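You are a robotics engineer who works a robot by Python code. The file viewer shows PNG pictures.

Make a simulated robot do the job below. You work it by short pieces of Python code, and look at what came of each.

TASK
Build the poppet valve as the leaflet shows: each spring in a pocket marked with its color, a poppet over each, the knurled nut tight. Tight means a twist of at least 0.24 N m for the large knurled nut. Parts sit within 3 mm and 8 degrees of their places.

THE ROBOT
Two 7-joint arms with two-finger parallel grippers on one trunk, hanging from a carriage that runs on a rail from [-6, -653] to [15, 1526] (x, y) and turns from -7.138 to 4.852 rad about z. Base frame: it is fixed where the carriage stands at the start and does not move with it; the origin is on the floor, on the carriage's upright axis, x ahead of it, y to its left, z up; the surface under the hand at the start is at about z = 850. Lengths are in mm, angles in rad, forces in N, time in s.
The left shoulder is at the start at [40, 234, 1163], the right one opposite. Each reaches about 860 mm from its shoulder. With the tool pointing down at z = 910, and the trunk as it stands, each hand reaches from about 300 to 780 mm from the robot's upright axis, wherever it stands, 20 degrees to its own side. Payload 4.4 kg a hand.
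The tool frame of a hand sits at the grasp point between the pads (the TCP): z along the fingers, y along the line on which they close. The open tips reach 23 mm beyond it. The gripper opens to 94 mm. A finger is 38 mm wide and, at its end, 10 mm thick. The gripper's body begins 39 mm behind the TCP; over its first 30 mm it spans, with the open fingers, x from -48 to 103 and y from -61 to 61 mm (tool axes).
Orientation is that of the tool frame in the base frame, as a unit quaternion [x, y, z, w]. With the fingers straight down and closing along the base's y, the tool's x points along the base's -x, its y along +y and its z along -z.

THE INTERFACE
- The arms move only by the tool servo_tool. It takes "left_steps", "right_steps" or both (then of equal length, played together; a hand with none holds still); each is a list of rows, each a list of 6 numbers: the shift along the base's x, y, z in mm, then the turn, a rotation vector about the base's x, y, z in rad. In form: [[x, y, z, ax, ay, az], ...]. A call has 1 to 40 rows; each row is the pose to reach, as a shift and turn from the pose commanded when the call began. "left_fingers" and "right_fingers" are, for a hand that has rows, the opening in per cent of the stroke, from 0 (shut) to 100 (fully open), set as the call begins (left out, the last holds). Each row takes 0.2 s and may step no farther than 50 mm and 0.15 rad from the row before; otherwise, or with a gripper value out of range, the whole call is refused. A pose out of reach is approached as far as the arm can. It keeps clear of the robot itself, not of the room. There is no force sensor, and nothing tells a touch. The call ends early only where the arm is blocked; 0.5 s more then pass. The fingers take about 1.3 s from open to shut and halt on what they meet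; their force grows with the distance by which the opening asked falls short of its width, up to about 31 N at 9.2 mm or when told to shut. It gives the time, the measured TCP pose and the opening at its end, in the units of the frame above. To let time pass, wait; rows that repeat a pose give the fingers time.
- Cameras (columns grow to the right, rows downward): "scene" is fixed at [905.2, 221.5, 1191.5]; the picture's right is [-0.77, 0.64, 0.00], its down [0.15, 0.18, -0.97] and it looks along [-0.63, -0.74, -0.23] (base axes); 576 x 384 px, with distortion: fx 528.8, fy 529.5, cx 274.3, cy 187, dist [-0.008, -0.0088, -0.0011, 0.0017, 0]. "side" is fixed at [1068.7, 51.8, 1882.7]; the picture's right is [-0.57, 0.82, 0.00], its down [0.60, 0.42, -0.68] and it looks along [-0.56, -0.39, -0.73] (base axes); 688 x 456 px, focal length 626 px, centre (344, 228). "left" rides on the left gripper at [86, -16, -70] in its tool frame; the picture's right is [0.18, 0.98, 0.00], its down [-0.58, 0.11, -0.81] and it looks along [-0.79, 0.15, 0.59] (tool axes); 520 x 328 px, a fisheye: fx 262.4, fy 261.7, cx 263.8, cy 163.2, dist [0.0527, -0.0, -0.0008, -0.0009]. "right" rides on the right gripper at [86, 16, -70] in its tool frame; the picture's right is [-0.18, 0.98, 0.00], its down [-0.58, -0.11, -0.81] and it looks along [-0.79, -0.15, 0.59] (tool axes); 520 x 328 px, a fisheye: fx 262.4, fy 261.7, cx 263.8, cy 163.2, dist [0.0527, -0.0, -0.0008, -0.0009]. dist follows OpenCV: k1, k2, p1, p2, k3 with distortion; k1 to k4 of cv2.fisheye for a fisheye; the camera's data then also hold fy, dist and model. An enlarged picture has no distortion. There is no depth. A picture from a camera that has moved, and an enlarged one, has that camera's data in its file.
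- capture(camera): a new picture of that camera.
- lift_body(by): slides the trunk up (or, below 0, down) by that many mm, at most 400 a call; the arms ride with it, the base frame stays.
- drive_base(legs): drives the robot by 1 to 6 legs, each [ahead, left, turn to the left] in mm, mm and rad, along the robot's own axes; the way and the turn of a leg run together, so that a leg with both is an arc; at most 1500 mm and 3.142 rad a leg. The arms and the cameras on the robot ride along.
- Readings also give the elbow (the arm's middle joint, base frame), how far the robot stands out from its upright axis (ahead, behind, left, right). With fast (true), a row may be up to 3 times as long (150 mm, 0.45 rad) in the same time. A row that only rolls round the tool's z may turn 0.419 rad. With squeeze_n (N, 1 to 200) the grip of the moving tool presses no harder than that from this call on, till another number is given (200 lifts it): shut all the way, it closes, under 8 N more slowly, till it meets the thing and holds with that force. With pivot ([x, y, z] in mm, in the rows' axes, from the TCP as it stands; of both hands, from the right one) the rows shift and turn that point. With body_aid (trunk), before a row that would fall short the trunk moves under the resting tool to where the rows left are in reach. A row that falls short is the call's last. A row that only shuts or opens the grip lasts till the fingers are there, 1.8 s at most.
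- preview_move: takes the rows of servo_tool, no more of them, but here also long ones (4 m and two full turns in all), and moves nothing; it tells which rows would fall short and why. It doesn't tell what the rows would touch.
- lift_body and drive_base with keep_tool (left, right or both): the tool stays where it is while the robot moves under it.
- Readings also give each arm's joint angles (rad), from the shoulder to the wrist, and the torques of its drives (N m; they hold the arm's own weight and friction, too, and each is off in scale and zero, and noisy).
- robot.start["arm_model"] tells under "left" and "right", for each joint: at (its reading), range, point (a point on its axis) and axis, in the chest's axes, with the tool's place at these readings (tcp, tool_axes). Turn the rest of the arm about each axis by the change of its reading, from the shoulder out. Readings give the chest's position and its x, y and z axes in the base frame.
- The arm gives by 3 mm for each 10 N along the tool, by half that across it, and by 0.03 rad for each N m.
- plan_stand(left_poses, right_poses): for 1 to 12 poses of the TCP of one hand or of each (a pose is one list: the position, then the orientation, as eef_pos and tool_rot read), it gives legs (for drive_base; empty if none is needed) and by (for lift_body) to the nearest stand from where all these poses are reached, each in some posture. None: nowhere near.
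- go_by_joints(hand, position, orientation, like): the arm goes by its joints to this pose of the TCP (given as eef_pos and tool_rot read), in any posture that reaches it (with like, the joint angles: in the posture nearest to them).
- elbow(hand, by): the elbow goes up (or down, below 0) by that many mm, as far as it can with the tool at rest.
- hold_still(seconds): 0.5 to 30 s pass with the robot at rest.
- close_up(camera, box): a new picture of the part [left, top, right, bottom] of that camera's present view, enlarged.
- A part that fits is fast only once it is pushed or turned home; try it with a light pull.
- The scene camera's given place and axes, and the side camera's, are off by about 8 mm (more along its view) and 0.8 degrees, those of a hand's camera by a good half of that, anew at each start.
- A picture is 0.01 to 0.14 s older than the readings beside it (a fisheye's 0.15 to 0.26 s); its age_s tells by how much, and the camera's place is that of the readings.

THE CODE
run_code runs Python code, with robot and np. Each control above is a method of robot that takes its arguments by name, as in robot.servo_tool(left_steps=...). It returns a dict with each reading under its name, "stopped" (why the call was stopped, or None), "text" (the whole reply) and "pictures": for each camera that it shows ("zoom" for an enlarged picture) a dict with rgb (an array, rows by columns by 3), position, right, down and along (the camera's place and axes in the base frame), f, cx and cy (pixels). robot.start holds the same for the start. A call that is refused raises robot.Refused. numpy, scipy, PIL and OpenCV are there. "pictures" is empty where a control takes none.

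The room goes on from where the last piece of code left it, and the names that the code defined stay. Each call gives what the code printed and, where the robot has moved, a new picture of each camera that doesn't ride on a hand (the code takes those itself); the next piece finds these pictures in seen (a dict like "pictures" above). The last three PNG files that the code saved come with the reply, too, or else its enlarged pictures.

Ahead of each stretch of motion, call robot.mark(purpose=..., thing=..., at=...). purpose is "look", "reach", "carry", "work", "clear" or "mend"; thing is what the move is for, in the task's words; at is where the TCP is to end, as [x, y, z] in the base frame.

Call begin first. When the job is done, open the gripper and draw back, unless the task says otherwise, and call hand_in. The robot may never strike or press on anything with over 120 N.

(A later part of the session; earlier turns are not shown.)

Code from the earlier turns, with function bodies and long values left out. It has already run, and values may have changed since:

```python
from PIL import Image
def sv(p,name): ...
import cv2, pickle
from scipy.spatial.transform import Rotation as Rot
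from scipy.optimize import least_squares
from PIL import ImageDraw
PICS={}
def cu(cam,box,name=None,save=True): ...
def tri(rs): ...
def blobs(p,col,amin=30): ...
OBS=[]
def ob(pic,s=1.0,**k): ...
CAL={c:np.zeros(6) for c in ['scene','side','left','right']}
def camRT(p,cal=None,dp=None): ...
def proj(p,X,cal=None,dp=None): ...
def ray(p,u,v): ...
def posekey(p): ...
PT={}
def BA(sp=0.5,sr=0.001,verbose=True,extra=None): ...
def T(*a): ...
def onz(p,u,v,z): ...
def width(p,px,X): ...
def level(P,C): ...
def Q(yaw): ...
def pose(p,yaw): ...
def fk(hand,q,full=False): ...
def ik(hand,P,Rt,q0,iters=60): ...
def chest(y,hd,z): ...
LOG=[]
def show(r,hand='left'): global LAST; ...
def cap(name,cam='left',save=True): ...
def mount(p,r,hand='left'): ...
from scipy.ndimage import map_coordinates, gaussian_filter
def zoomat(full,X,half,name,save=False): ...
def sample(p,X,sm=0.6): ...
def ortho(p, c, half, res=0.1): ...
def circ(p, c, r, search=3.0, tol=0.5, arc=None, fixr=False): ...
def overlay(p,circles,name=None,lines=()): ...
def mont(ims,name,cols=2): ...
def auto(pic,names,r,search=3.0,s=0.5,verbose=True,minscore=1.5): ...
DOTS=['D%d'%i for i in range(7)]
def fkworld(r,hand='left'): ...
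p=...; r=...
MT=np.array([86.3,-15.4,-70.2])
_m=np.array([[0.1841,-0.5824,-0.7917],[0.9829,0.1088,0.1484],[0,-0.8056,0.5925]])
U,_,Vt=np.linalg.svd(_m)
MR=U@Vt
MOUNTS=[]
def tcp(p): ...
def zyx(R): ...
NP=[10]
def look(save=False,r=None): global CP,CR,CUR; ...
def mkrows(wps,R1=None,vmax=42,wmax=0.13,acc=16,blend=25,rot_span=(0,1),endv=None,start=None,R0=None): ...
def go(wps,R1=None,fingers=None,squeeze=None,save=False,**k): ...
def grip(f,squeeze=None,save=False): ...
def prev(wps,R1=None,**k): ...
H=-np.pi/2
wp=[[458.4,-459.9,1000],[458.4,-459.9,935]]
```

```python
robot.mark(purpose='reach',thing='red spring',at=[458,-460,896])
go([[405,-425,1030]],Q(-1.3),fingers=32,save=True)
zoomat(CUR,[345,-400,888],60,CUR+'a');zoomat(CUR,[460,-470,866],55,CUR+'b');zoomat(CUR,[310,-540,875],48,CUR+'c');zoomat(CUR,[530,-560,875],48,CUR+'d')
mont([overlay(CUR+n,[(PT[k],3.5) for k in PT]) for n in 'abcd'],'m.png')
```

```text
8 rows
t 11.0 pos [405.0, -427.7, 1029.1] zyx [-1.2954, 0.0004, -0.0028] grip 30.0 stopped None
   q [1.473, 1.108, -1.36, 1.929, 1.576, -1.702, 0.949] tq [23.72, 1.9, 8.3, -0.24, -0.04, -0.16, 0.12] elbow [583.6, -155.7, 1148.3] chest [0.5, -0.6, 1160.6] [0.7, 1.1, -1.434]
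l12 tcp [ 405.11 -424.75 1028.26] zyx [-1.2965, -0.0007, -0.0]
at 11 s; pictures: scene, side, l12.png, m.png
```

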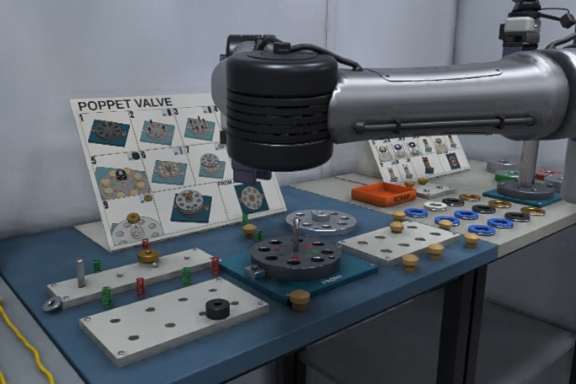

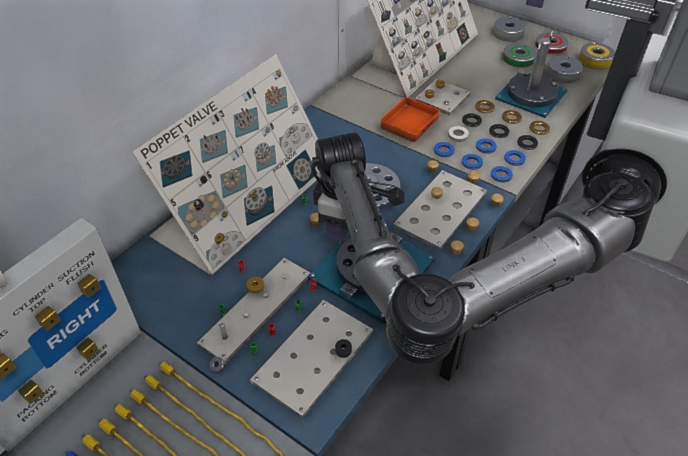

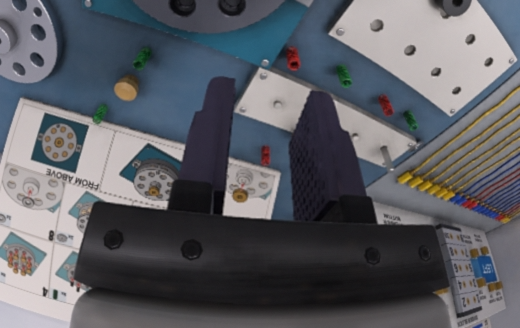

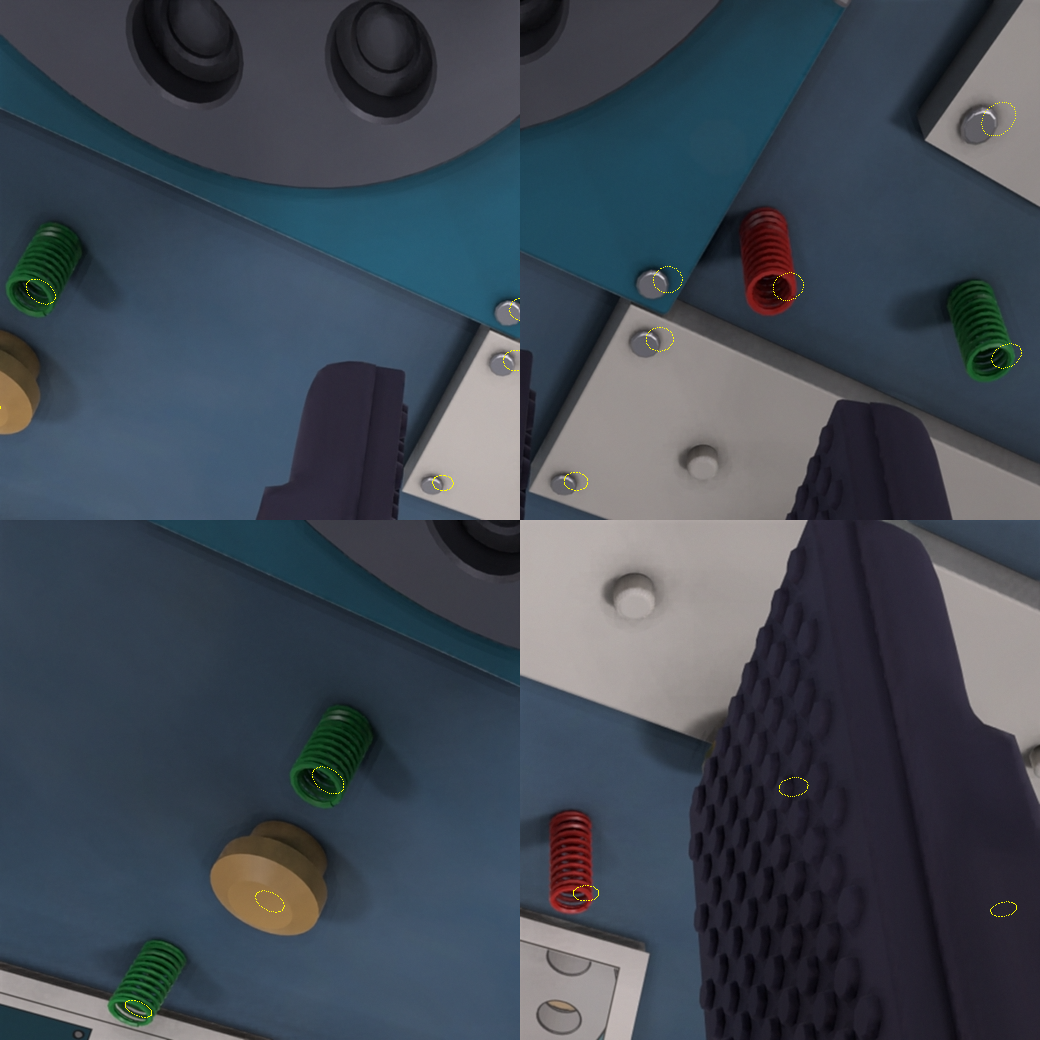

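```python
ob('l12b',BBL=(131,286),A2=(124,345),A1=(43,484),S1=(459,127),R2=(251,294),G3=(467,361))
ob('l12a',BBL=(507,314),A2=(501,365),A1=(431,485),G4=(30,294))
ob('l12c',G4=(317,265),Pa=(256,383),G5=(131,492))
ob('l12d',R3=(50,379))
ob('l2_b',A1=(90,255),A2=(221,190),BBL=(253,156),S1=(498,184),R2=(336,209),G3=(437,330),R3=(57,462),NUT=(224,448),R1=(503,466))
ob('l2_a',STUD=(249,72))
ctr=np.mean([PT['D%d'%i]+PT['D%d'%(i+4)] for i in range(3)],0)/2
for i in range(8):
    a=np.radians(179.7-45*i);PT['K%d'%i]=ctr+52*np.array([np.cos(a),np.sin(a),0])
KS=['K%d'%i for i in range(8)]
for n in ['sd_base','l1_a','l2_a','r0_a','r0_b']: auto(n,KS,11.0,1.2)
def level(P,C):
    r=[]
    for g,s in [(['A1','A2','A3','A4','S1','S2','S3','S4','P1','P2','P3','P4','BBL','BFL'],0.2),(['G1','G2','G3','G4','G5','R1','R2','R3'],0.4),(['Pa','Pb','Pc','Pd','Pf','Ph'],0.4),(['D%d'%i for i in range(8)]+KS,0.1)]:
        z=np.array([P[n][2] for n in g if n in P]); r+=list((z-z.mean())/s)
    return np.array(r)
BA(extra=level)
```

```text
sd_base K0 [0.9  0.64 0.  ] r 10.41 e 0.080 sc 1.3 REJ
sd_base K1 [0.99 0.61 0.  ] r 10.45 e 0.071 sc 1.4 REJ
sd_base K2 [1.05 0.63 0.  ] r 10.48 e 0.073 sc 1.4 REJ
sd_base K3 [1.17 0.65 0.  ] r 10.50 e 0.080 sc 1.4 REJ
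sd_base K4 [1.14 0.68 0.  ] r 10.45 e 0.073 sc 1.4 REJ
sd_base K5 [1.07 0.7  0.  ] r 10.44 e 0.078 sc 1.4 REJ
sd_base K6 [0.99 0.71 0.  ] r 10.41 e 0.068 sc 1.4 REJ
sd_base K7 [0.93 0.62 0.  ] r 10.37 e 0.080 sc 1.5 REJ
l1_a K3 [-0.37  0.51  0.  ] r 10.79 e 0.117 sc 1.3 REJ
l1_a K4 [-0.76  0.29  0.  ] r 10.64 e 0.085 sc 1.3 REJ
l1_a K5 [-0.77  0.41  0.  ] r 10.68 e 0.063 sc 1.4 REJ
l1_a K6 [-0.57  0.68  0.  ] r 10.69 e 0.074 sc 1.5 REJ
l2_a K3 [-0.35 -0.67  0.  ] r 10.45 e 0.038 sc 1.6 REJ
l2_a K4 [-0.74 -0.43  0.  ] r 10.64 e 0.080 sc 1.4 REJ
l2_a K5 [-0.8  -0.27  0.  ] r 10.68 e 0.089 sc 1.5 REJ
l2_a K6 [-0.7  -0.02  0.  ] r 10.72 e 0.092 sc 1.5 REJ
r0_a K5 [-0.69  0.    0.  ] r 10.75 e 0.097 sc 1.2 REJ
r0_a K6 [ 0.19 -0.1   0.  ] r 11.35 e 0.060 sc 1.3 REJ
r0_b K3 [0.23 0.05 0.  ] r 11.29 e 0.062 sc 1.3 REJ
r0_b K4 [-0.63  0.19  0.  ] r 10.72 e 0.078 sc 1.2 REJ
r0_b K5 [-0.64  0.19  0.  ] r 10.74 e 0.067 sc 1.2 REJ
scene [-0.19 -6.2   6.61] [-3.29  2.93 -5.78] sd [1.92 2.24 2.59] [1.07 2.09 0.97]
side [ 1.74 -4.65  5.94] [-0.62 -3.35 -1.37] sd [2.48 2.62 3.63] [1.78 1.94 1.95]
left [-2.06  0.75  2.22] [-8.29  0.7   3.95] sd [0.96 1.72 1.48] [1.58 2.16 1.6 ]
right [ 3.09 -3.6   0.62] [ 7.83 -6.96  0.75] sd [1.2  1.86 1.56] [2.2  2.41 2.14]
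left [ 241.8 -329.4 1235.2] [-0.28 -0.55 -0.  ] [-0.76 -0.3  -1.43]
left [ 244.  -327.1 1234.8] [-0.05 -0.19  0.08] [0.16 0.38 0.36]
left [ 366.9 -345.8 1098.4] [0.34 0.36 0.19] [0.13 0.07 0.74]
left [ 396.  -104.8 1236.3] [ 0.14  0.26 -0.27] [ 0.72 -0.08  0.05]
right [ 248.7 -392.7 1262.3] [-0.04  0.12 -0.1 ] [-0.06  0.27 -0.2 ]
l0_a rms 0.79 []
l12a rms 0.64 []
l12b rms 0.64 []
l12c rms 0.65 []
l12d rms 0.81 []
l1_a rms 0.40 []
l1_b rms 0.52 []
l1_c rms 0.39 []
l1_d rms 0.29 []
l2_a rms 0.76 [('STUD', [-0.1, 2.1])]
l2_b rms 0.66 []
r0_a rms 0.30 []
r0_b rms 0.18 []
r0_c rms 0.36 []
sc_base rms 0.22 []
sc_g45 rms 0.59 []
sc_plate rms 0.53 []
sc_pop rms 0.28 []
sc_pop1 rms 0.18 []
sc_rackA rms 0.41 []
sc_rackB rms 0.44 []
sd_base rms 0.16 []
sd_plate rms 0.62 []
sd_popA rms 0.27 []
sd_popB rms 0.25 []
sd_rackA rms 0.50 []
sd_rackB rms 0.44 []
sd_spacer rms 0.34 []
A1 [ 437.79 -547.48  869.25] [1.21 1.19 2.29]
A2 [ 438.22 -493.7   869.21] [1.15 1.09 2.29]
A3 [ 681.24 -549.29  869.29] [1.69 1.44 2.29]
A4 [ 681.54 -495.67  869.25] [1.64 1.36 2.29]
BBL [ 432.45 -477.84  869.29] [1.13 1.06 2.29]
BFL [ 434.2  -304.07  869.2 ] [1.05 0.92 2.29]
D0 [ 310.3  -389.89  889.53] [0.96 0.89 2.25]
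D1 [ 319.67 -367.94  889.53] [0.96 0.87 2.25]
D2 [ 341.79 -359.03  889.53] [0.97 0.87 2.25]
D3 [ 363.69 -368.31  889.54] [0.97 0.87 2.25]
D4 [ 372.64 -390.43  889.53] [0.98 0.89 2.25]
D5 [ 363.3  -412.38  889.53] [0.99 0.91 2.25]
D6 [ 341.2  -421.28  889.52] [0.97 0.91 2.25]
G1 [ 637.12 -459.8   882.65] [1.51 1.26 2.28]
G2 [ 606.99 -568.53  882.84] [1.55 1.41 2.29]
G3 [ 512.37 -452.16  882.72] [1.24 1.08 2.27]
G4 [ 314.01 -520.3   882.88] [1.08 1.19 2.3 ]
G5 [ 267.58 -625.71  883.04] [1.24 1.49 2.31]
HUB [ 136.02 -535.9   882.72] [1.42 1.39 2.36]
NUT [ 525.95 -551.02  882.47] [1.36 1.26 2.29]
P1 [ 203.46 -410.71  869.23] [1.06 0.97 2.29]
P2 [ 204.46 -307.18  869.22] [1.1  0.91 2.29]
P3 [  -0.64 -409.33  869.26] [1.52 1.18 2.29]
P4 [   0.65 -305.05  869.21] [1.54 1.06 2.29]
PH [ 188.53 -498.71  869.19] [1.32 1.28 2.36]
PIN [ 649.42 -522.4   908.95] [1.59 1.34 2.25]
Pa [ 300.71 -567.65  880.58] [1.15 1.32 2.3 ]
Pb [ 430.68 -282.75  880.57] [1.03 0.9  2.27]
Pc [ 194.34 -269.42  880.57] [1.15 0.91 2.3 ]
Pd [ 114.32 -272.8   880.67] [1.3  0.95 2.3 ]
Pf [ -24.8  -342.61  880.67] [1.62 1.14 2.3 ]
Pg [  77.75 -385.44  886.2 ] [1.48 1.13 2.36]
Ph [  -4.87 -442.16  880.65] [1.57 1.25 2.3 ]
R1 [ 585.66 -459.07  882.82] [1.39 1.18 2.27]
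R2 [ 454.06 -459.5   883.07] [1.14 1.04 2.27]
R3 [ 500.26 -612.08  882.97] [1.39 1.35 2.28]
S1 [ 478.95 -413.2   869.18] [1.14 1.   2.28]
S2 [ 479.98 -309.61  869.31] [1.11 0.96 2.29]
S3 [ 682.28 -415.01  869.21] [1.66 1.31 2.29]
S4 [ 683.9  -311.23  869.25] [1.77 1.38 2.29]
SP [ 544.05 -320.05  884.  ] [1.24 1.04 2.29]
STUD [ 341.5  -390.02  946.16] [0.96 0.87 2.2 ]
at 11 s; pictures: none, as the robot has not moved
```

```python
go([[454,-459.5,975],[454,-459.5,930]],Q(H),blend=45,rot_span=(0,.8),save=True)
zoomat(CUR,PT['R2'],60,CUR+'a');zoomat(CUR,CP+[0,0,-23],60,CUR+'b')
zoomat('scene0',[454,-459.5,900],48,'s'+CUR)
def fing(P,R,w):
    L=[]
    for s in(-1,1):
        c=[P+R.apply([x,s*w/2,z]) for x,z in[(19,-20),(19,23),(-19,23),(-19,-20)]]
        L+=[(c[0],c[1]),(c[1],c[2]),(c[2],c[3]),(c[1],c[1]+R.apply([0,s*10,0]))]
    return L
mont([overlay(n,[(PT[k],3.5) for k in PT],lines=fing(CP,CR,30)) for n in [CUR+'a',CUR+'b','s'+CUR]],'m.png')
```

```text
6 rows
t 12.5 pos [453.6, -460.0, 929.9] zyx [-1.5736, 0.0014, 0.0042] grip 30.0 stopped None
   q [1.318, 1.082, -1.431, 1.714, 1.442, -1.506, 0.483] tq [23.35, 5.43, 8.47, 0.85, -0.22, 0.05, 0.23] elbow [579.1, -159.4, 1115.6] chest [1.2, -0.5, 1163.3] [0.7, 1.0, -1.434]
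l13 tcp [ 452.02 -458.48  929.11] zyx [-1.5744, 0.0011, 0.0005]
at 13 s; pictures: scene, side, l13.png, m.png
```

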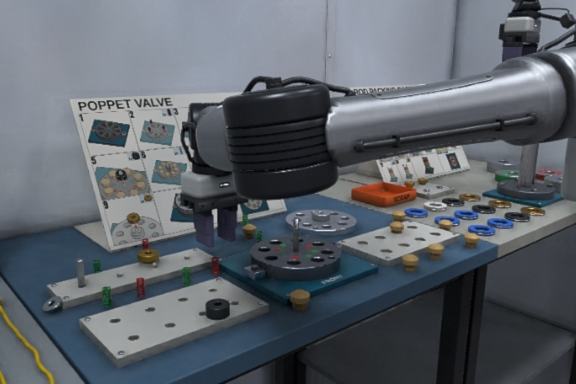

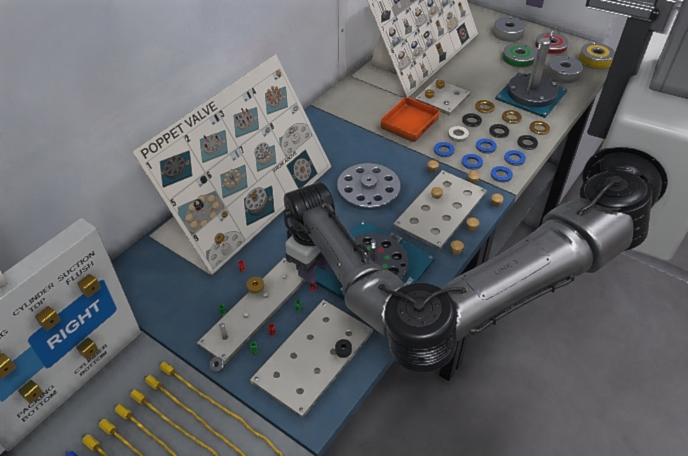

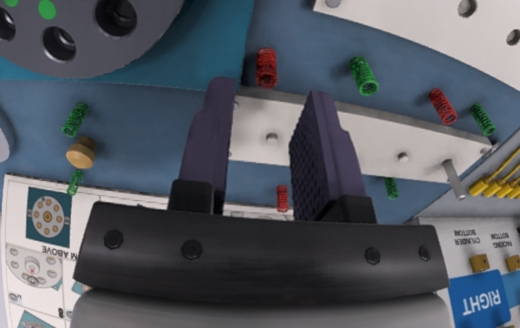

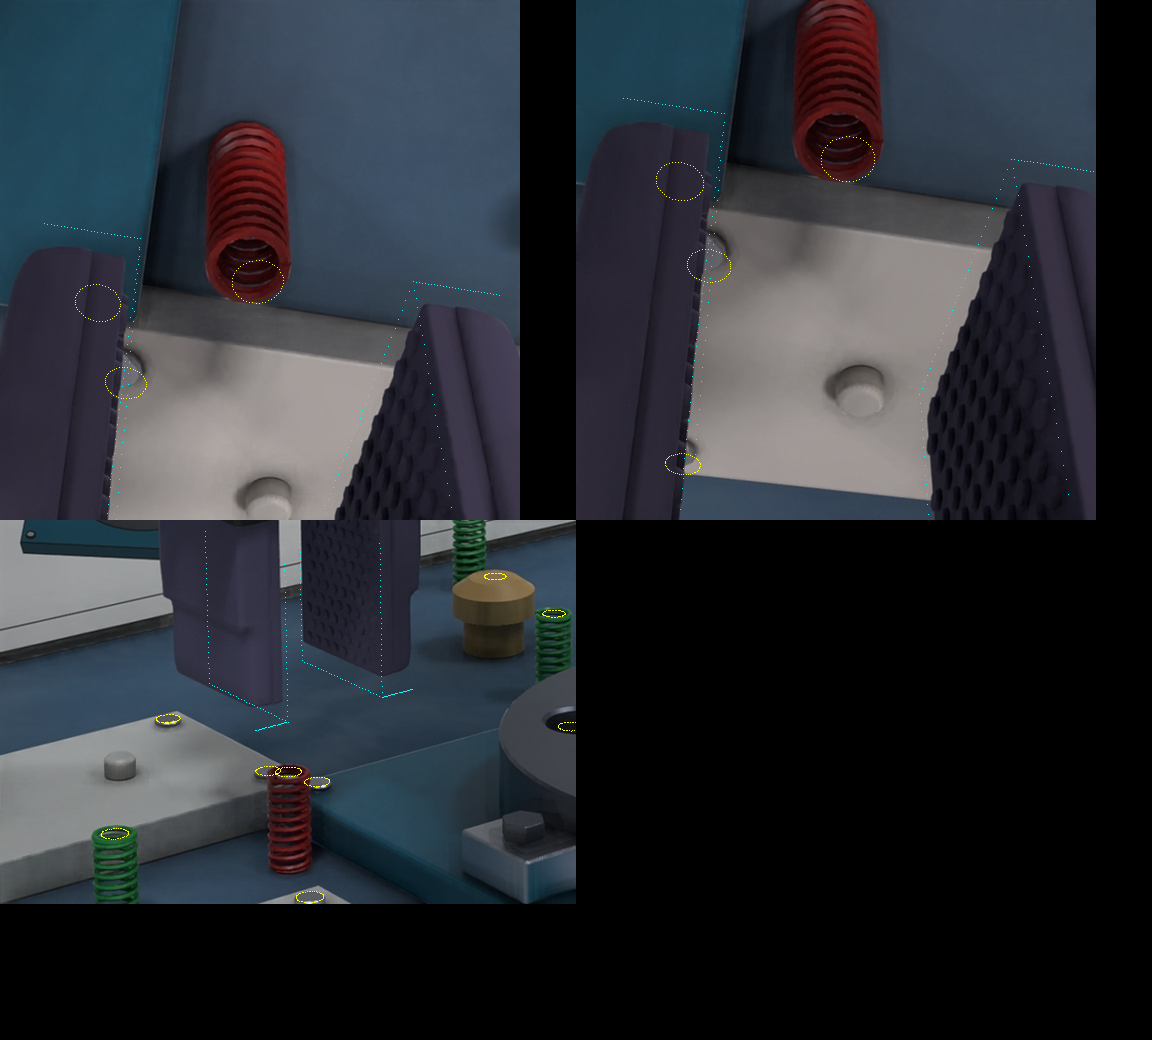

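```python
zoomat(CUR,PT['G3'],44,CUR+'c');zoomat(CUR,[600,-480,885],44,CUR+'d');zoomat(CUR,[340,-430,889],50,CUR+'e');zoomat(CUR,[305,-560,880],44,CUR+'f');zoomat(CUR,[490,-415,869],44,CUR+'g');zoomat(CUR,[510,-600,880],44,CUR+'h')
mont([overlay(CUR+n,[(PT[k],3.5) for k in PT]) for n in 'cdefgh'],'m.png',3)
```

```text
at 13 s; pictures: m.png
```

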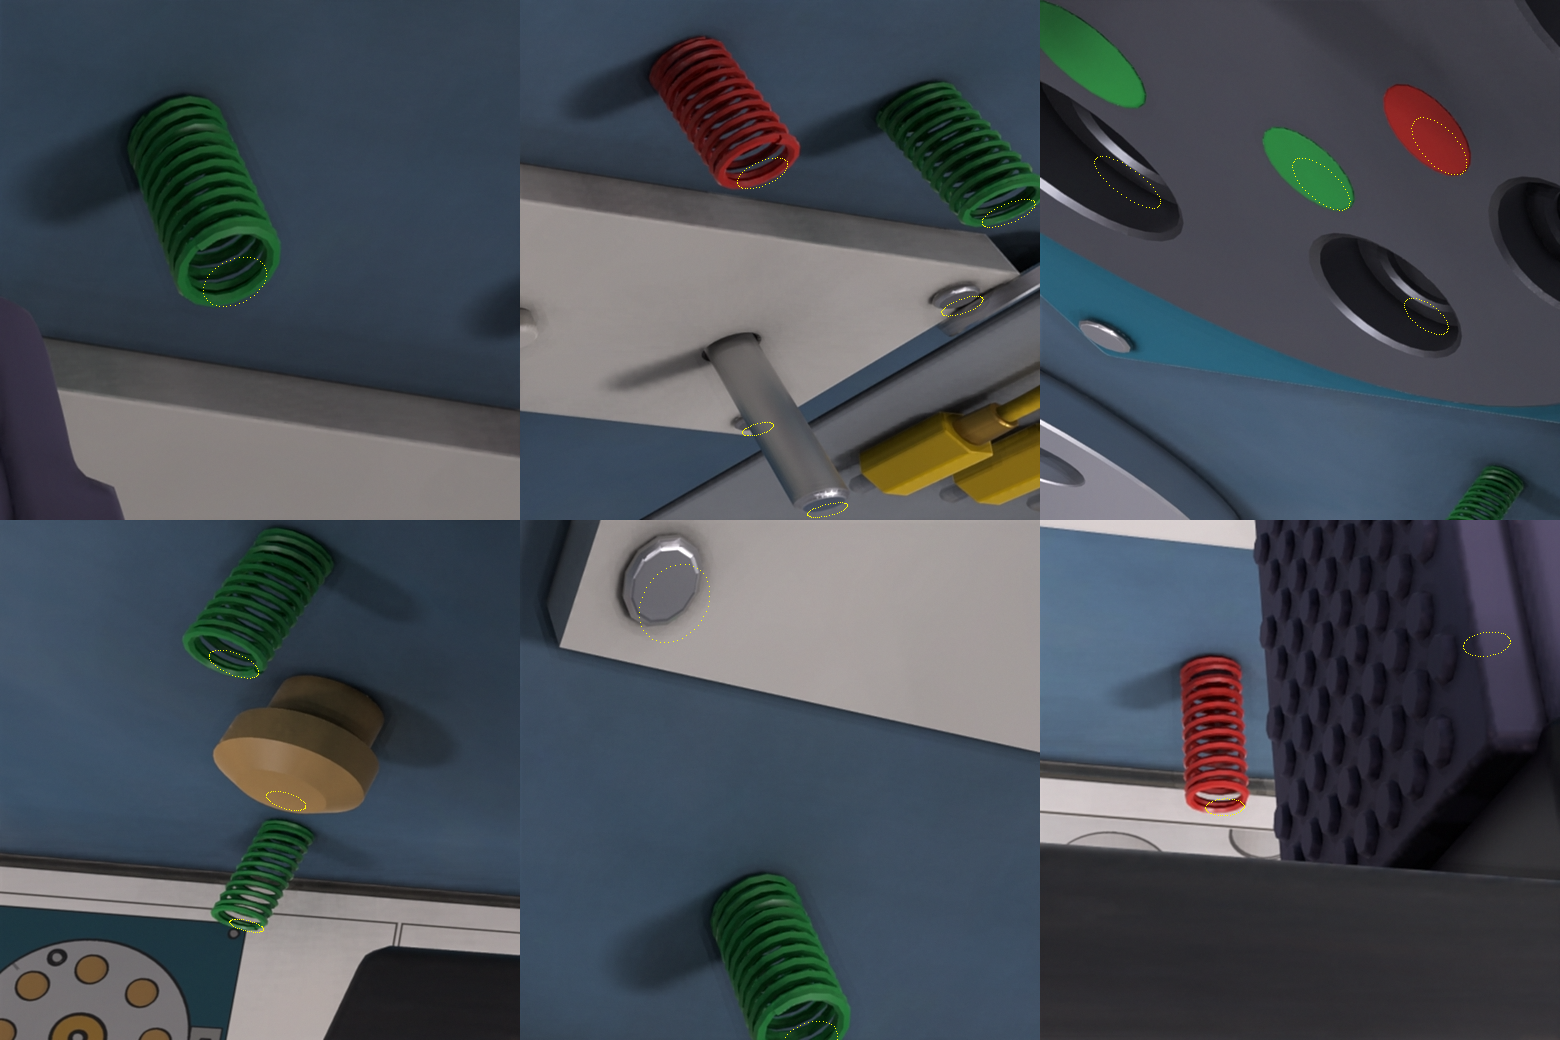

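```python
ob('l13a',1.5,R2=(248,269));ob('l13c',1.5,G3=(227,263));ob('l13d',1.5,R1=(237,160),G1=(481,201),A4=(436,299),PIN=(303,503))
ob('l13f',1.5,G4=(225,131),G5=(239,397));ob('l13g',1.5,S1=(142,68));ob('l13h',1.5,R3=(177,277))
OBS[:]=[o for o in OBS if not(o[0]=='l12c' and o[1]=='Pa')]
auto('l13e',['D5','D6'],5.45,3)
FOBS=[('l13b','l13',-1,19,30,133,132,4),('l13b','l13',1,19,30,446,181,4),('sl13','l13',1,19,30,283,184,2),('sl13','l13',-1,19,30,383,156,2),('sl13','l13',-1,-19,30,303,121,2),
      ('l1','l1',-1,19,93.9,158,69.5,1),('l1','l1',1,19,93.9,375.5,102.5,1)]
def level2(P,C):
    r=list(level(P,C))
    for pic,pp,s,x,w,u,v,sg in FOBS:
        T0,R0=tcp(pp);X=T0+R0.apply([x,s*(w/2+0.8),23])
        r+=list((proj(PICS[pic],X,C[PICS[pic]['cam']],np.zeros(6))-[u,v])/sg)
    return np.array(r)
BA(extra=level2)
print(level2(PT,CAL)[-14:].reshape(-1,2))
```

```text
l13e D5 [-0.73  1.7   0.  ] r 5.40 e 0.021 sc 4.7 
l13e D6 [-0.52  1.76  0.  ] r 5.42 e 0.025 sc 3.9 
scene [ 0.16 -1.89  7.76] [-4.05  2.6  -6.22] sd [1.54 0.93 1.58] [0.98 1.8  0.87]
side [ 2.16 -2.43  9.52] [-1.74 -3.53 -1.56] sd [2.23 2.01 2.25] [1.56 1.75 1.66]
left [-1.57 -2.14  5.43] [-6.62  0.53  4.18] sd [0.27 0.27 0.47] [1.11 1.67 1.25]
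right [ 3.39 -6.88  3.7 ] [ 9.27 -7.03  1.2 ] sd [0.92 1.06 0.82] [2.14 2.14 1.99]
left [ 241.8 -329.4 1235.2] [-0.66 -0.37 -0.16] [-0.8  -0.17 -1.57]
left [ 244.  -327.1 1234.8] [-0.36 -0.04 -0.01] [0.31 0.76 0.29]
left [ 366.9 -345.8 1098.4] [-0.08  0.87 -0.28] [0.66 0.23 0.3 ]
left [ 396.  -104.8 1236.3] [ 0.11  0.29 -0.36] [ 0.88  0.01 -0.06]
left [ 436.9 -372.2  999.4] [ 0.96 -0.23  0.44] [-0.7  -0.23  0.72]
right [ 248.7 -392.7 1262.3] [-0.03  0.12 -0.16] [-0.05  0.29 -0.21]
l0_a rms 0.86 []
l12a rms 0.64 []
l12b rms 0.77 []
l12c rms 0.50 []
l12d rms 0.61 []
l13a rms 0.77 []
l13c rms 1.16 []
l13d rms 0.83 []
l13e rms 0.09 []
l13f rms 0.91 []
l13g rms 2.51 [('S1', [0.5, -3.5])]
l13h rms 0.21 []
l1_a rms 0.40 []
l1_b rms 0.48 []
l1_c rms 0.46 []
l1_d rms 0.35 []
l2_a rms 0.69 []
l2_b rms 0.74 []
r0_a rms 0.30 []
r0_b rms 0.20 []
r0_c rms 0.38 []
sc_base rms 0.22 []
sc_g45 rms 0.26 []
sc_plate rms 0.53 []
sc_pop rms 0.26 []
sc_pop1 rms 0.23 []
sc_rackA rms 0.27 []
sc_rackB rms 0.51 []
sd_base rms 0.16 []
sd_plate rms 0.54 []
sd_popA rms 0.27 []
sd_popB rms 0.24 []
sd_rackA rms 0.55 []
sd_rackB rms 0.45 []
sd_spacer rms 0.47 []
A1 [ 437.88 -547.14  864.15] [0.44 0.52 0.41]
A2 [ 438.33 -493.36  864.16] [0.39 0.47 0.42]
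A3 [ 681.28 -548.97  864.19] [0.68 0.8  0.42]
A4 [ 681.52 -495.48  864.15] [0.63 0.75 0.41]
BBL [ 432.57 -477.5   864.24] [0.37 0.45 0.42]
BFL [ 434.38 -303.66  864.2 ] [0.4  0.47 0.42]
D0 [ 310.52 -389.5   884.58] [0.42 0.42 0.37]
D1 [ 319.86 -367.57  884.59] [0.41 0.41 0.37]
D2 [ 341.95 -358.66  884.58] [0.39 0.41 0.37]
D3 [ 363.87 -367.91  884.6 ] [0.32 0.37 0.36]
D4 [ 372.81 -390.05  884.58] [0.31 0.36 0.36]
D5 [ 363.45 -411.98  884.58] [0.32 0.36 0.36]
D6 [ 341.34 -420.91  884.57] [0.33 0.36 0.36]
G1 [ 637.09 -459.53  877.44] [0.55 0.66 0.41]
G2 [ 607.04 -568.26  877.66] [0.63 0.78 0.46]
G3 [ 512.55 -451.71  877.66] [0.39 0.49 0.4 ]
G4 [ 314.09 -520.06  877.56] [0.5  0.55 0.47]
G5 [ 267.62 -625.41  877.71] [0.72 0.81 0.49]
HUB [ 136.41 -535.47  877.62] [1.11 0.96 0.72]
NUT [ 526.03 -550.71  877.33] [0.51 0.6  0.46]
P1 [ 203.73 -410.33  864.19] [0.68 0.55 0.43]
P2 [ 204.63 -306.87  864.19] [0.78 0.6  0.43]
P3 [  -0.15 -408.93  864.22] [1.21 0.88 0.43]
P4 [   1.03 -304.74  864.18] [1.24 0.85 0.43]
PH [ 188.87 -498.28  864.13] [0.99 0.87 0.7 ]
PIN [ 649.47 -522.08  903.93] [0.61 0.71 0.42]
Pa [ 301.59 -566.95  875.88] [0.73 0.76 0.52]
Pb [ 430.84 -282.33  875.76] [0.39 0.47 0.42]
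Pc [ 194.7  -269.02  875.76] [0.86 0.64 0.53]
Pd [ 114.79 -272.4   875.86] [1.02 0.71 0.54]
Pf [ -24.08 -342.14  875.85] [1.32 0.91 0.56]
Pg [  78.23 -385.02  881.26] [1.22 0.86 0.76]
Ph [  -4.1 -441.6  875.8] [1.26 0.93 0.56]
R1 [ 585.74 -458.64  877.72] [0.48 0.59 0.41]
R2 [ 454.19 -459.2   878.06] [0.35 0.44 0.4 ]
R3 [ 500.34 -611.81  877.71] [0.55 0.64 0.43]
S1 [ 479.07 -412.98  864.19] [0.33 0.45 0.4 ]
S2 [ 480.13 -309.22  864.31] [0.39 0.5  0.42]
S3 [ 682.23 -414.67  864.17] [0.82 0.79 0.44]
S4 [ 684.01 -310.91  864.2 ] [1.09 0.95 0.44]
SP [ 544.13 -319.69  879.13] [0.46 0.57 0.53]
STUD [ 341.74 -389.66  941.26] [0.34 0.36 0.43]
[[-0.2   0.16]
 [-0.57 -0.1 ]
 [ 0.6  -0.18]
 [ 0.23  1.01]
 [ 0.23  0.46]
 [ 0.43  1.12]
 [-0.28  0.15]]
at 13 s; pictures: none, as the robot has not moved
```

```python
ctr=np.mean([PT['D%d'%i]+PT['D%d'%(i+4)] for i in range(3)],0)/2
angs=[np.degrees(np.arctan2(*(PT['D%d'%i]-ctr)[[1,0]]))+45*i for i in range(7)]
print(ctr,np.array(angs)%360,[np.linalg.norm(PT['D%d'%i]-ctr) for i in range(7)])
A0=np.radians(np.mean(np.array(angs)%360))
for i in range(8):
    a=A0-np.pi/4*i;PT['K%d'%i]=ctr+52*np.array([np.cos(a),np.sin(a),0])
PT['D7']=ctr+31.15*np.array([np.cos(A0-7*np.pi/4),np.sin(A0-7*np.pi/4),0])
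def big(p,circles,X,half,scale=3,lines=()):
    if isinstance(p,str): p=PICS[p]
    u,v=proj(p,np.array(X,float));u0,v0=int(u-half),int(v-half)
    im=Image.fromarray(np.asarray(p['rgb']).astype(np.uint8)).crop((u0,v0,u0+2*half,v0+2*half)).resize((2*half*scale,)*2,Image.BICUBIC)
    a=np.array(im).astype(float);a=255*(a/255)**0.65;im=Image.fromarray(a.astype(np.uint8));d=ImageDraw.Draw(im)
    th=np.linspace(0,2*np.pi,60,endpoint=False)
    for c,r in circles:
        for u,v in proj(p,np.array(c)+r*np.c_[np.cos(th),np.sin(th),0*th]): d.point((round((u-u0+.5)*scale-.5),round((v-v0+.5)*scale-.5)),fill=(255,255,0))
    for a,b in lines:
        for u,v in proj(p,np.linspace(a,b,30)): d.point((round((u-u0+.5)*scale-.5),round((v-v0+.5)*scale-.5)),fill=(0,255,255))
    return np.array(im)
def pk(k): 
    c=PT[k];return [(c,11.1),(c-[0,0,1],10.1),(c-[0,0,10],6.6),(c-[0,0,20],6.6)]
mont([big('l12a',pk('K5'),PT['K5'],80),big('l13e',pk('K6'),PT['K6'],80),big('l2_a',pk('K5'),PT['K5'],60,4),big('sd_base',pk('K3'),PT['K3'],40,6)],'m.png')
```

```text
[ 341.66 -389.77  884.58] [179.49 179.46 179.45 179.55 179.5  179.47 179.42] [np.float64(31.134910973913353), np.float64(31.115294738693645), np.float64(31.120997445756693), np.float64(31.165861580180103), np.float64(31.156858629074545), np.float64(31.108545366508185), np.float64(31.133401018783402)]
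at 13 s; pictures: m.png
```

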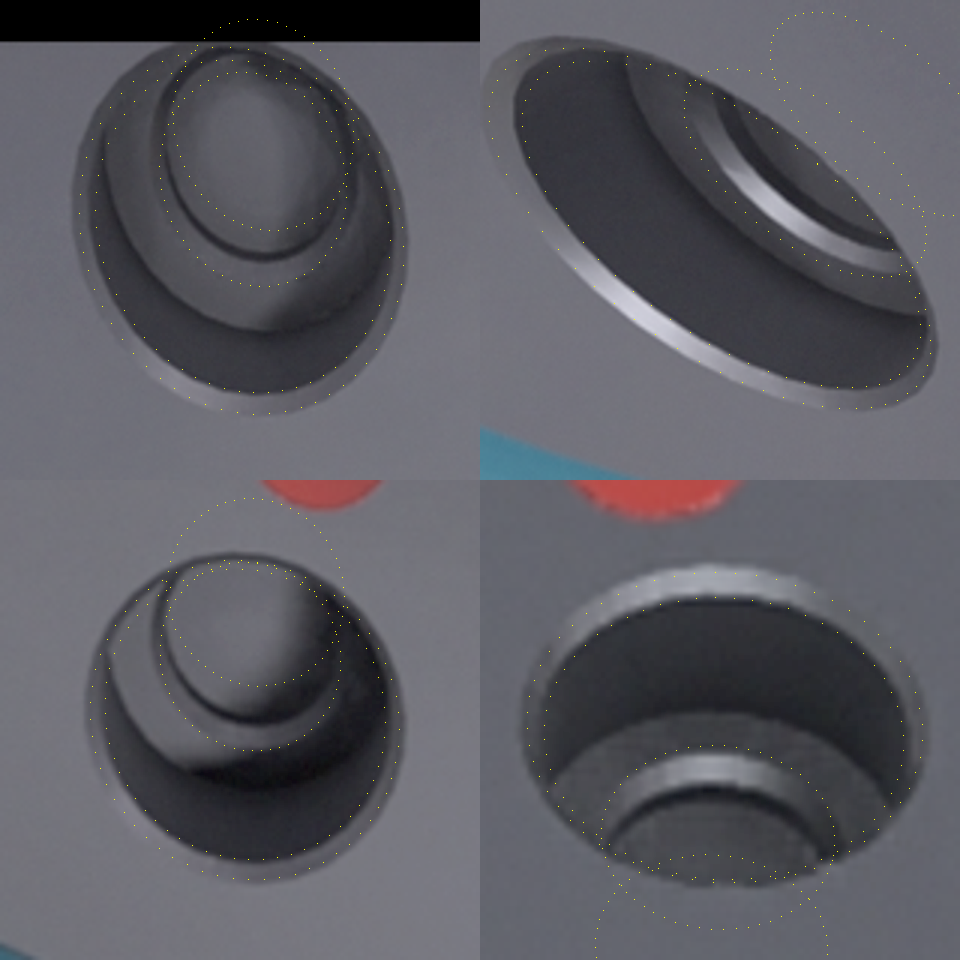

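```python
def raw(p):
    if isinstance(p,str): p=PICS[p]
    q=dict(p);q.pop('dp',None);return q
X=onz(raw('l13a'),248,269,877.5);print(X)
go([[X[0],X[1],891.3]],Q(H),vmax=20,acc=12)
zoomat(CUR,PT['R2'],60,CUR+'a');zoomat('scene0',[454,-459.5,880],48,'s'+CUR)
mont([overlay(n,[(X,6),(X-[0,0,28],6)],lines=fing(CP,CR,31.6)) for n in [CUR+'a','s'+CUR]],'m.png')
```

```text
[ 453.18 -459.12  877.5 ]
4 rows
t 13.7 pos [452.6, -461.1, 893.2] zyx [-1.5736, 0.0014, 0.0042] grip 30.0 stopped None
   q [1.258, 1.063, -1.445, 1.681, 1.403, -1.442, 0.476] tq [24.71, 6.99, 8.11, 1.39, -0.18, 0.03, 0.12] elbow [572.5, -161.2, 1104.9] chest [1.1, -0.4, 1163.3] [0.7, 1.0, -1.434]
l14 tcp [ 452.25 -460.1   892.97] zyx [-1.5757, -0.0004, 0.0025]
at 14 s; pictures: scene, side, m.png
```

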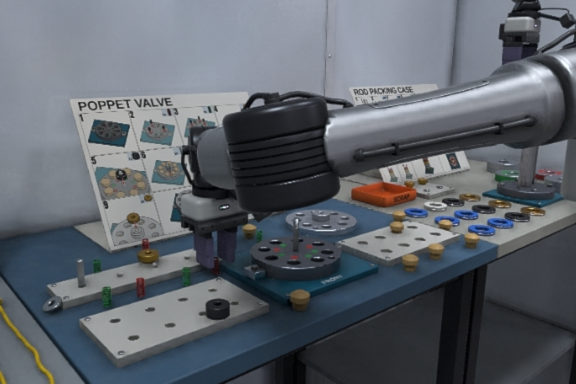

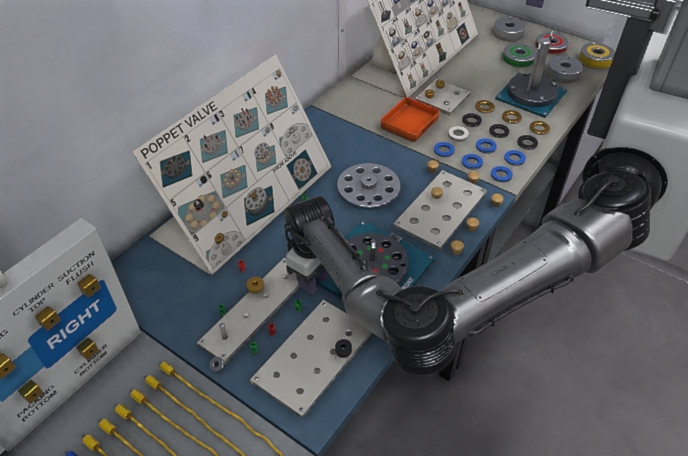

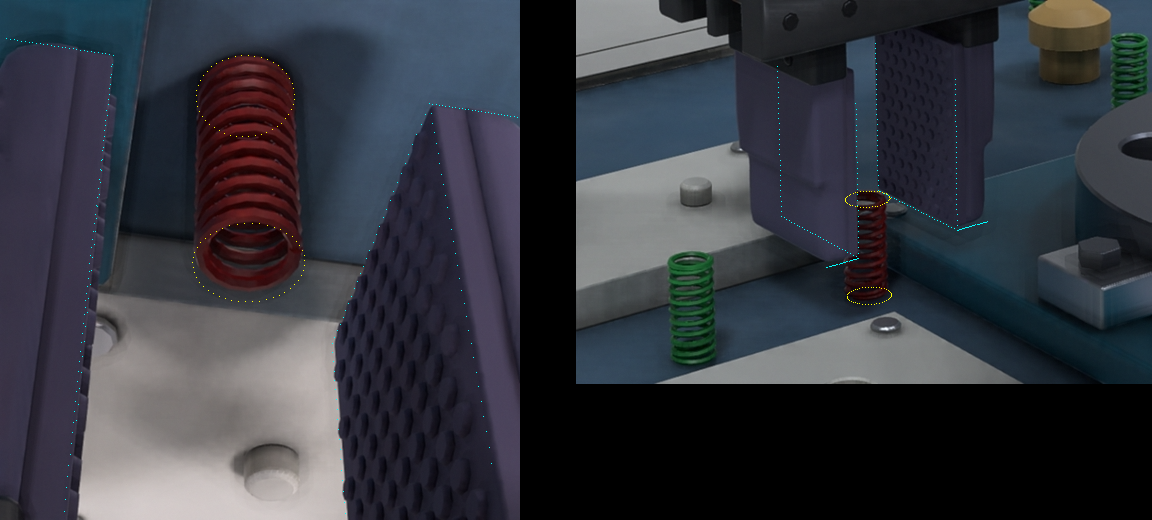

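```python
def close(d=(0,0,0),squeeze=12,n=5,f=0):
    r=robot.servo_tool(left_steps=[list(map(float,d))+[0,0,0]]*n,left_fingers=f,squeeze_n=squeeze);show(r);look(False,r);return r
close((0.8,0.3,-1.2),12)
zoomat(CUR,PT['R2'],50,CUR+'a');zoomat('scene0',[454,-459.5,880],48,'s'+CUR)
mont([overlay(n,[(X,6),(X-[0,0,28],6)],lines=fing(CP,CR,LAST['left_grip_width']+1.6)) for n in [CUR+'a','s'+CUR]],'m.png')
```

```text
t 15.1 pos [455.4, -461.8, 892.3] zyx [-1.5736, 0.0014, 0.0014] grip 11.4 stopped None
   q [1.257, 1.065, -1.445, 1.677, 1.403, -1.44, 0.471] tq [24.5, 6.15, 8.01, 1.21, -0.09, -0.05, 0.11] elbow [573.7, -163.0, 1102.7] chest [1.2, -0.5, 1163.3] [0.7, 1.0, -1.434]
l15 tcp [ 454.02 -460.03  892.42] zyx [-1.5744, -0.0011, 0.0019]
at 15 s; pictures: scene, side, m.png
```

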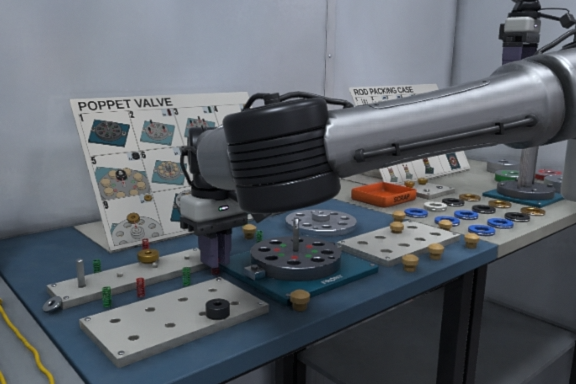

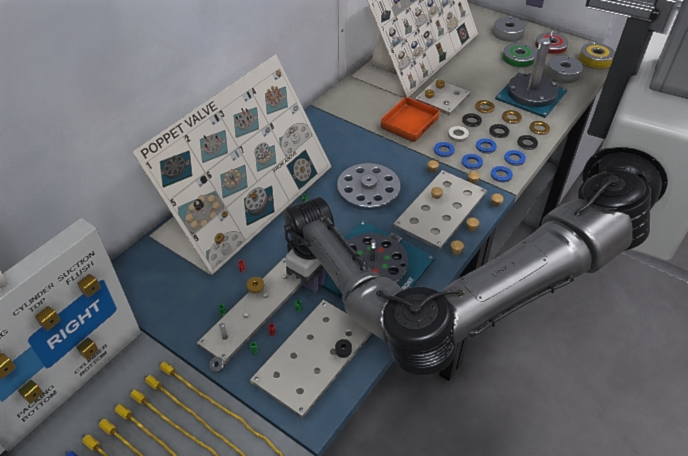

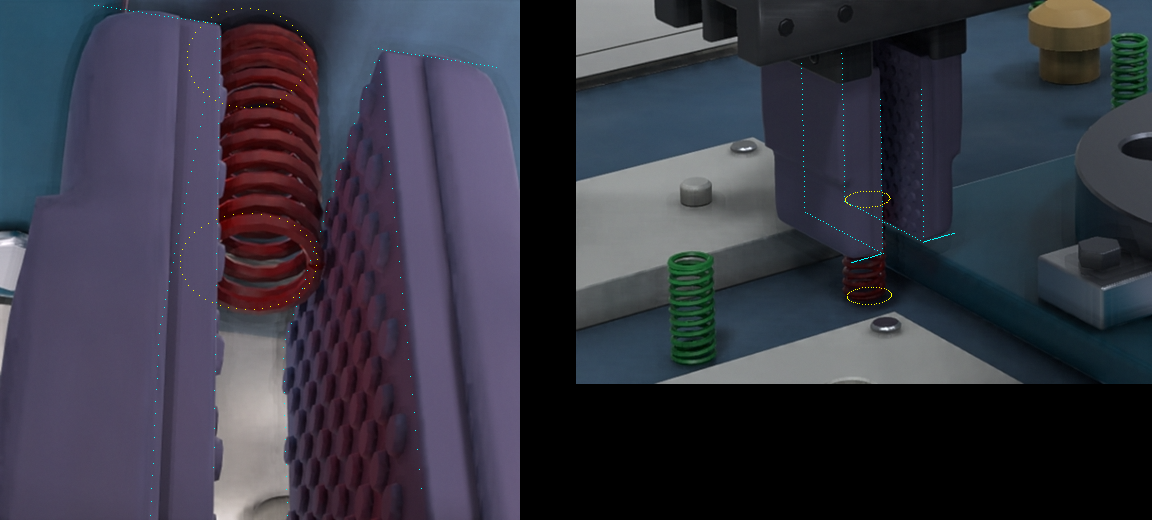

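```python
def hull_fit(p,c0,levels,mask,valid,free=(0,1),R=None,verbose=True,search=25):
    # fit the silhouette of a solid of revolution (levels: list of (dz,r)) to a colour mask
    R=np.eye(3) if R is None else R
    th=np.linspace(0,2*np.pi,120,endpoint=False)
    M=np.vstack([np.c_[r*np.cos(th),r*np.sin(th),np.full_like(th,dz)] for dz,r in levels])@R.T
    c=np.array(c0,float);ms=gaussian_filter(mask.astype(float),0.8);Hh,Ww=mask.shape
    for it in range(4):
        uv=proj(p,M+c);idx=cv2.convexHull(uv.astype(np.float32),returnPoints=False)[:,0]
        P3=[];N=[];E=[];cen=uv.mean(0)
        for a,b in zip(idx,np.roll(idx,-1)):
            L=np.linalg.norm(uv[b]-uv[a]);t=(uv[b]-uv[a])/(L+1e-9);n=np.array([t[1],-t[0]])
            if n@(uv[a]-cen)<0:n=-n
            for s in np.arange(0,1,1/max(1,int(L/4))):
                X3=M[a]*(1-s)+M[b]*s;q=proj(p,X3+c);w=search if it<2 else 10
                ds=np.arange(w,-w,-0.5);qq=q+ds[:,None]*n
                v=map_coordinates(ms,[qq[:,1],qq[:,0]],order=1)
                k=np.argmax(v>0.5)
                if v[k]<=0.5 or k==0: continue
                e=qq[k]+0.25*n;o=e+5*n
                if not(1<o[0]<Ww-2 and 1<o[1]<Hh-2) or not valid[int(o[1]),int(o[0])]: continue
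                P3.append(X3);N.append(n);E.append(e)
        P3,N,E=map(np.array,(P3,N,E))
        def f(x):
            cc=c.copy();cc[list(free)]+=x[:-1];return np.r_[((proj(p,P3+cc)-E)*N).sum(1)+x[-1],x[-1]*0.7]
        s=least_squares(f,np.zeros(len(free)+1),loss='cauchy',f_scale=1.5);c[list(free)]+=s.x[:-1]
    if verbose: print('   hull',c,'n',len(E),'med',np.median(np.abs(s.fun)).round(2),'grow px',s.x[-1].round(2))
    return c
def cmask(p,col):
    im=gaussian_filter(np.asarray(p['rgb']).astype(float),(0.7,0.7,0));R,G,B=im[...,0],im[...,1],im[...,2]
    if col=='r': return (R>G*1.9)&(R>B*1.7)&(R>25)
    if col=='g': return (G>R*1.5)&(G>B*1.25)&(G>18)
    if col=='y': return (R>B*1.35)&(G>B*1.15)&(R>G*1.08)&(R<G*1.8)&(R>25)
    if col=='f': return (B>G*1.08)&(R>G*1.03)
p=raw(CUR+'a')
mont([p['rgb'],np.dstack([cmask(p,'r')*255,cmask(p,'f')*0,cmask(p,'f')*255]).astype(np.uint8)],'m.png')
for pn in ['l13a','l14a']:
    q=raw(pn);hull_fit(q,[453.2,-459.1,877.3],[(-0.4,5.9),(-27.3,5.9)],cmask(q,'r'),~cmask(q,'f')|cmask(q,'r'))
    hull_fit(q,[453.2,-459.1,877.3],[(-0.4,5.9),(-26.5,5.9)],cmask(q,'r'),~cmask(q,'f')|cmask(q,'r'))
for pn in ['sc_rackB','sc_rackA']:
    q=PICS[pn];k='G3' if pn[-1]=='B' else 'G1'
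    for h in [26,26.5,27,27.5,28]: hull_fit(q,PT[k],[(0,5.9),(-h,5.9)],cmask(q,'g'),~cmask(q,'g'),free=(0,2))
```

```text
hull [ 453.19 -459.22  877.3 ] n 174 med 0.31 grow px -0.94
   hull [ 453.14 -459.    877.3 ] n 172 med 0.61 grow px -0.36
   hull [ 453.03 -458.1   877.3 ] n 168 med 0.61 grow px -3.63
   hull [ 452.99 -457.76  877.3 ] n 165 med 0.55 grow px -2.72
   hull [ 512.65 -451.71  877.44] n 166 med 0.58 grow px -0.32
   hull [ 512.65 -451.71  877.68] n 166 med 0.36 grow px -0.89
   hull [ 512.65 -451.71  877.91] n 168 med 0.26 grow px -1.47
   hull [ 512.64 -451.71  878.14] n 168 med 0.31 grow px -2.06
   hull [ 512.62 -451.71  878.4 ] n 170 med 0.5 grow px -2.75
   hull [ 637.27 -459.53  877.47] n 170 med 0.96 grow px -0.29
   hull [ 637.24 -459.53  877.69] n 170 med 0.6 grow px -0.88
   hull [ 637.23 -459.53  877.94] n 172 med 0.31 grow px -1.44
   hull [ 637.2  -459.53  878.18] n 172 med 0.32 grow px -2.07
   hull [ 637.19 -459.53  878.43] n 174 med 0.51 grow px -2.73
at 15 s; pictures: m.png
```

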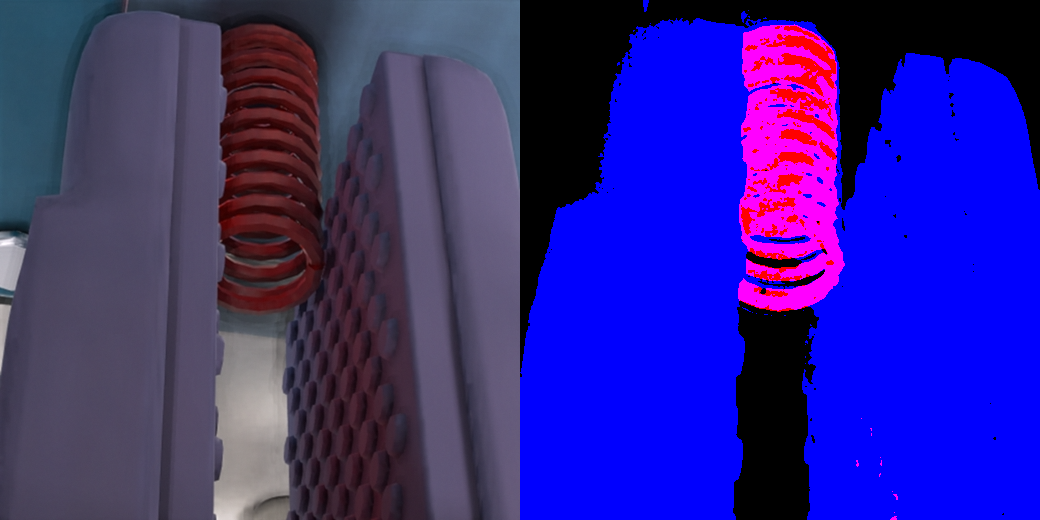

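```python
def fingermask(p,P,R,w,grow=0.6):
    m=np.zeros(p['rgb'].shape[:2],np.uint8)
    for s in(-1,1):
        for z0,z1,t in[(23+grow,-20,11.5),(4,-40,17)]:
            X=np.array([[x,s*y,z] for x in(-19.5-grow,19.5+grow) for y in(w/2-grow*0.3,w/2+t+grow) for z in(z0,z1)])
            uv=proj(p,P+R.apply(X));cv2.fillConvexPoly(m,cv2.convexHull(np.clip(uv,-3000,3000).astype(np.int32)),1)
    return m>0
def edges(p,M,c,mask,valid,w):
    ms=gaussian_filter(mask.astype(float),0.8);Hh,Ww=mask.shape
    uv=proj(p,M+c);idx=cv2.convexHull(uv.astype(np.float32),returnPoints=False)[:,0]
    P3=[];N=[];E=[];cen=uv.mean(0)
    for a,b in zip(idx,np.roll(idx,-1)):
        L=np.linalg.norm(uv[b]-uv[a]);t=(uv[b]-uv[a])/(L+1e-9);n=np.array([t[1],-t[0]])
        if n@(uv[a]-cen)<0:n=-n
        for s in np.arange(0,1,1/max(1,int(L/3))):
            q=uv[a]*(1-s)+uv[b]*s;X3=M[a]*(1-s)+M[b]*s
            ds=np.arange(w,-w,-0.5);qq=q+ds[:,None]*n
            v=map_coordinates(ms,[qq[:,1],qq[:,0]],order=1);k=np.argmax(v>0.5)
            if v[k]<=0.5 or k==0: continue
            e=qq[k]+0.25*n;o=e+3*n
            if not(1<o[0]<Ww-2 and 1<o[1]<Hh-2) or not valid[int(o[1]),int(o[0])]: continue
            P3.append(X3);N.append(n);E.append(e)
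    return np.array(P3).reshape(-1,3),np.array(N).reshape(-1,2),np.array(E).reshape(-1,2)
def solid(levels,R=None):
    th=np.linspace(0,2*np.pi,90,endpoint=False)
    M=np.vstack([np.c_[r*np.cos(th),r*np.sin(th),np.full_like(th,dz)] for dz,r in levels])
    return M if R is None else M@R.T
def fit_part(ps,c0,levels,col,sig=(3,3,1.0),hand=None,R=None,search=2.5,verbose=True):
    ps=[PICS[p] if isinstance(p,str) else p for p in ps];M=solid(levels,R);c=np.array(c0,float);c0=c.copy()
    masks=[cmask(p,col) for p in ps]
    valid=[~fingermask(p,*hand) if hand else np.ones_like(m) for p,m in zip(ps,masks)]
    sc=[np.linalg.norm(proj(p,c+camRT(p)[0][:,0])-proj(p,c)) for p in ps]
    for it in range(4):
        Es=[edges(p,M,c,m,v,max(4,k*(search if it<2 else 0.8))) for p,m,v,k in zip(ps,masks,valid,sc)]
        def f(x):
            r=[((proj(p,P3+x[:3])-E)*N).sum(1)/k/0.15+x[3+j] for j,(p,(P3,N,E),k) in enumerate(zip(ps,Es,sc)) if len(E)]
            return np.concatenate(r+[x[3:]*1.5,(x[:3]-c0)/np.array(sig)*2])
        s=least_squares(f,np.r_[c,np.zeros(len(ps))],loss='soft_l1',f_scale=1.0);c=s.x[:3]
    if verbose: print('   part',c,'n',[len(e[2]) for e in Es],'med mm',(np.median(np.abs(s.fun))*.15).round(2),'grow',(s.x[3:]*.15).round(2))
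    return c
SPR=[(-0.55,5.65),(-27.45,5.65)]
c=fit_part([raw(CUR+'a')],[453.8,-459,877.6],SPR,'r',sig=(3,3,.2),hand=(CP,CR,11.4))
OFF=CR.inv().apply(c-CP);print('in tool',OFF)
robot.mark(purpose='carry',thing='red spring',at=list(PT['K5'][:2])+[913])
tg=PT['K5']+[0,0,6+28]-Q(H).apply(OFF);print(tg)
go([[CP[0],CP[1],945],[tg[0],tg[1],945],tg],Q(H),blend=[30,20],save=True)
```

```text
part [ 454.35 -459.87  877.62] n [79] med mm 0.1 grow [0.04]
in tool [ 0.18  0.3  14.8 ]
[ 377.8  -427.06  933.38]
7 rows
t 16.9 pos [379.2, -427.6, 934.9] zyx [-1.568, 0.0042, -0.0042] grip 11.1 stopped None
   q [1.333, 1.061, -1.452, 1.936, 1.438, -1.529, 0.735] tq [23.05, 4.91, 7.87, 0.36, -0.09, 0.03, 0.02] elbow [575.0, -167.6, 1116.4] chest [0.2, 0.8, 1159.6] [0.7, 1.1, -1.434]
l16 tcp [ 379.01 -427.55  934.62] zyx [-1.5668, 0.0026, -0.0034]
at 17 s; pictures: scene, side, l16.png
```

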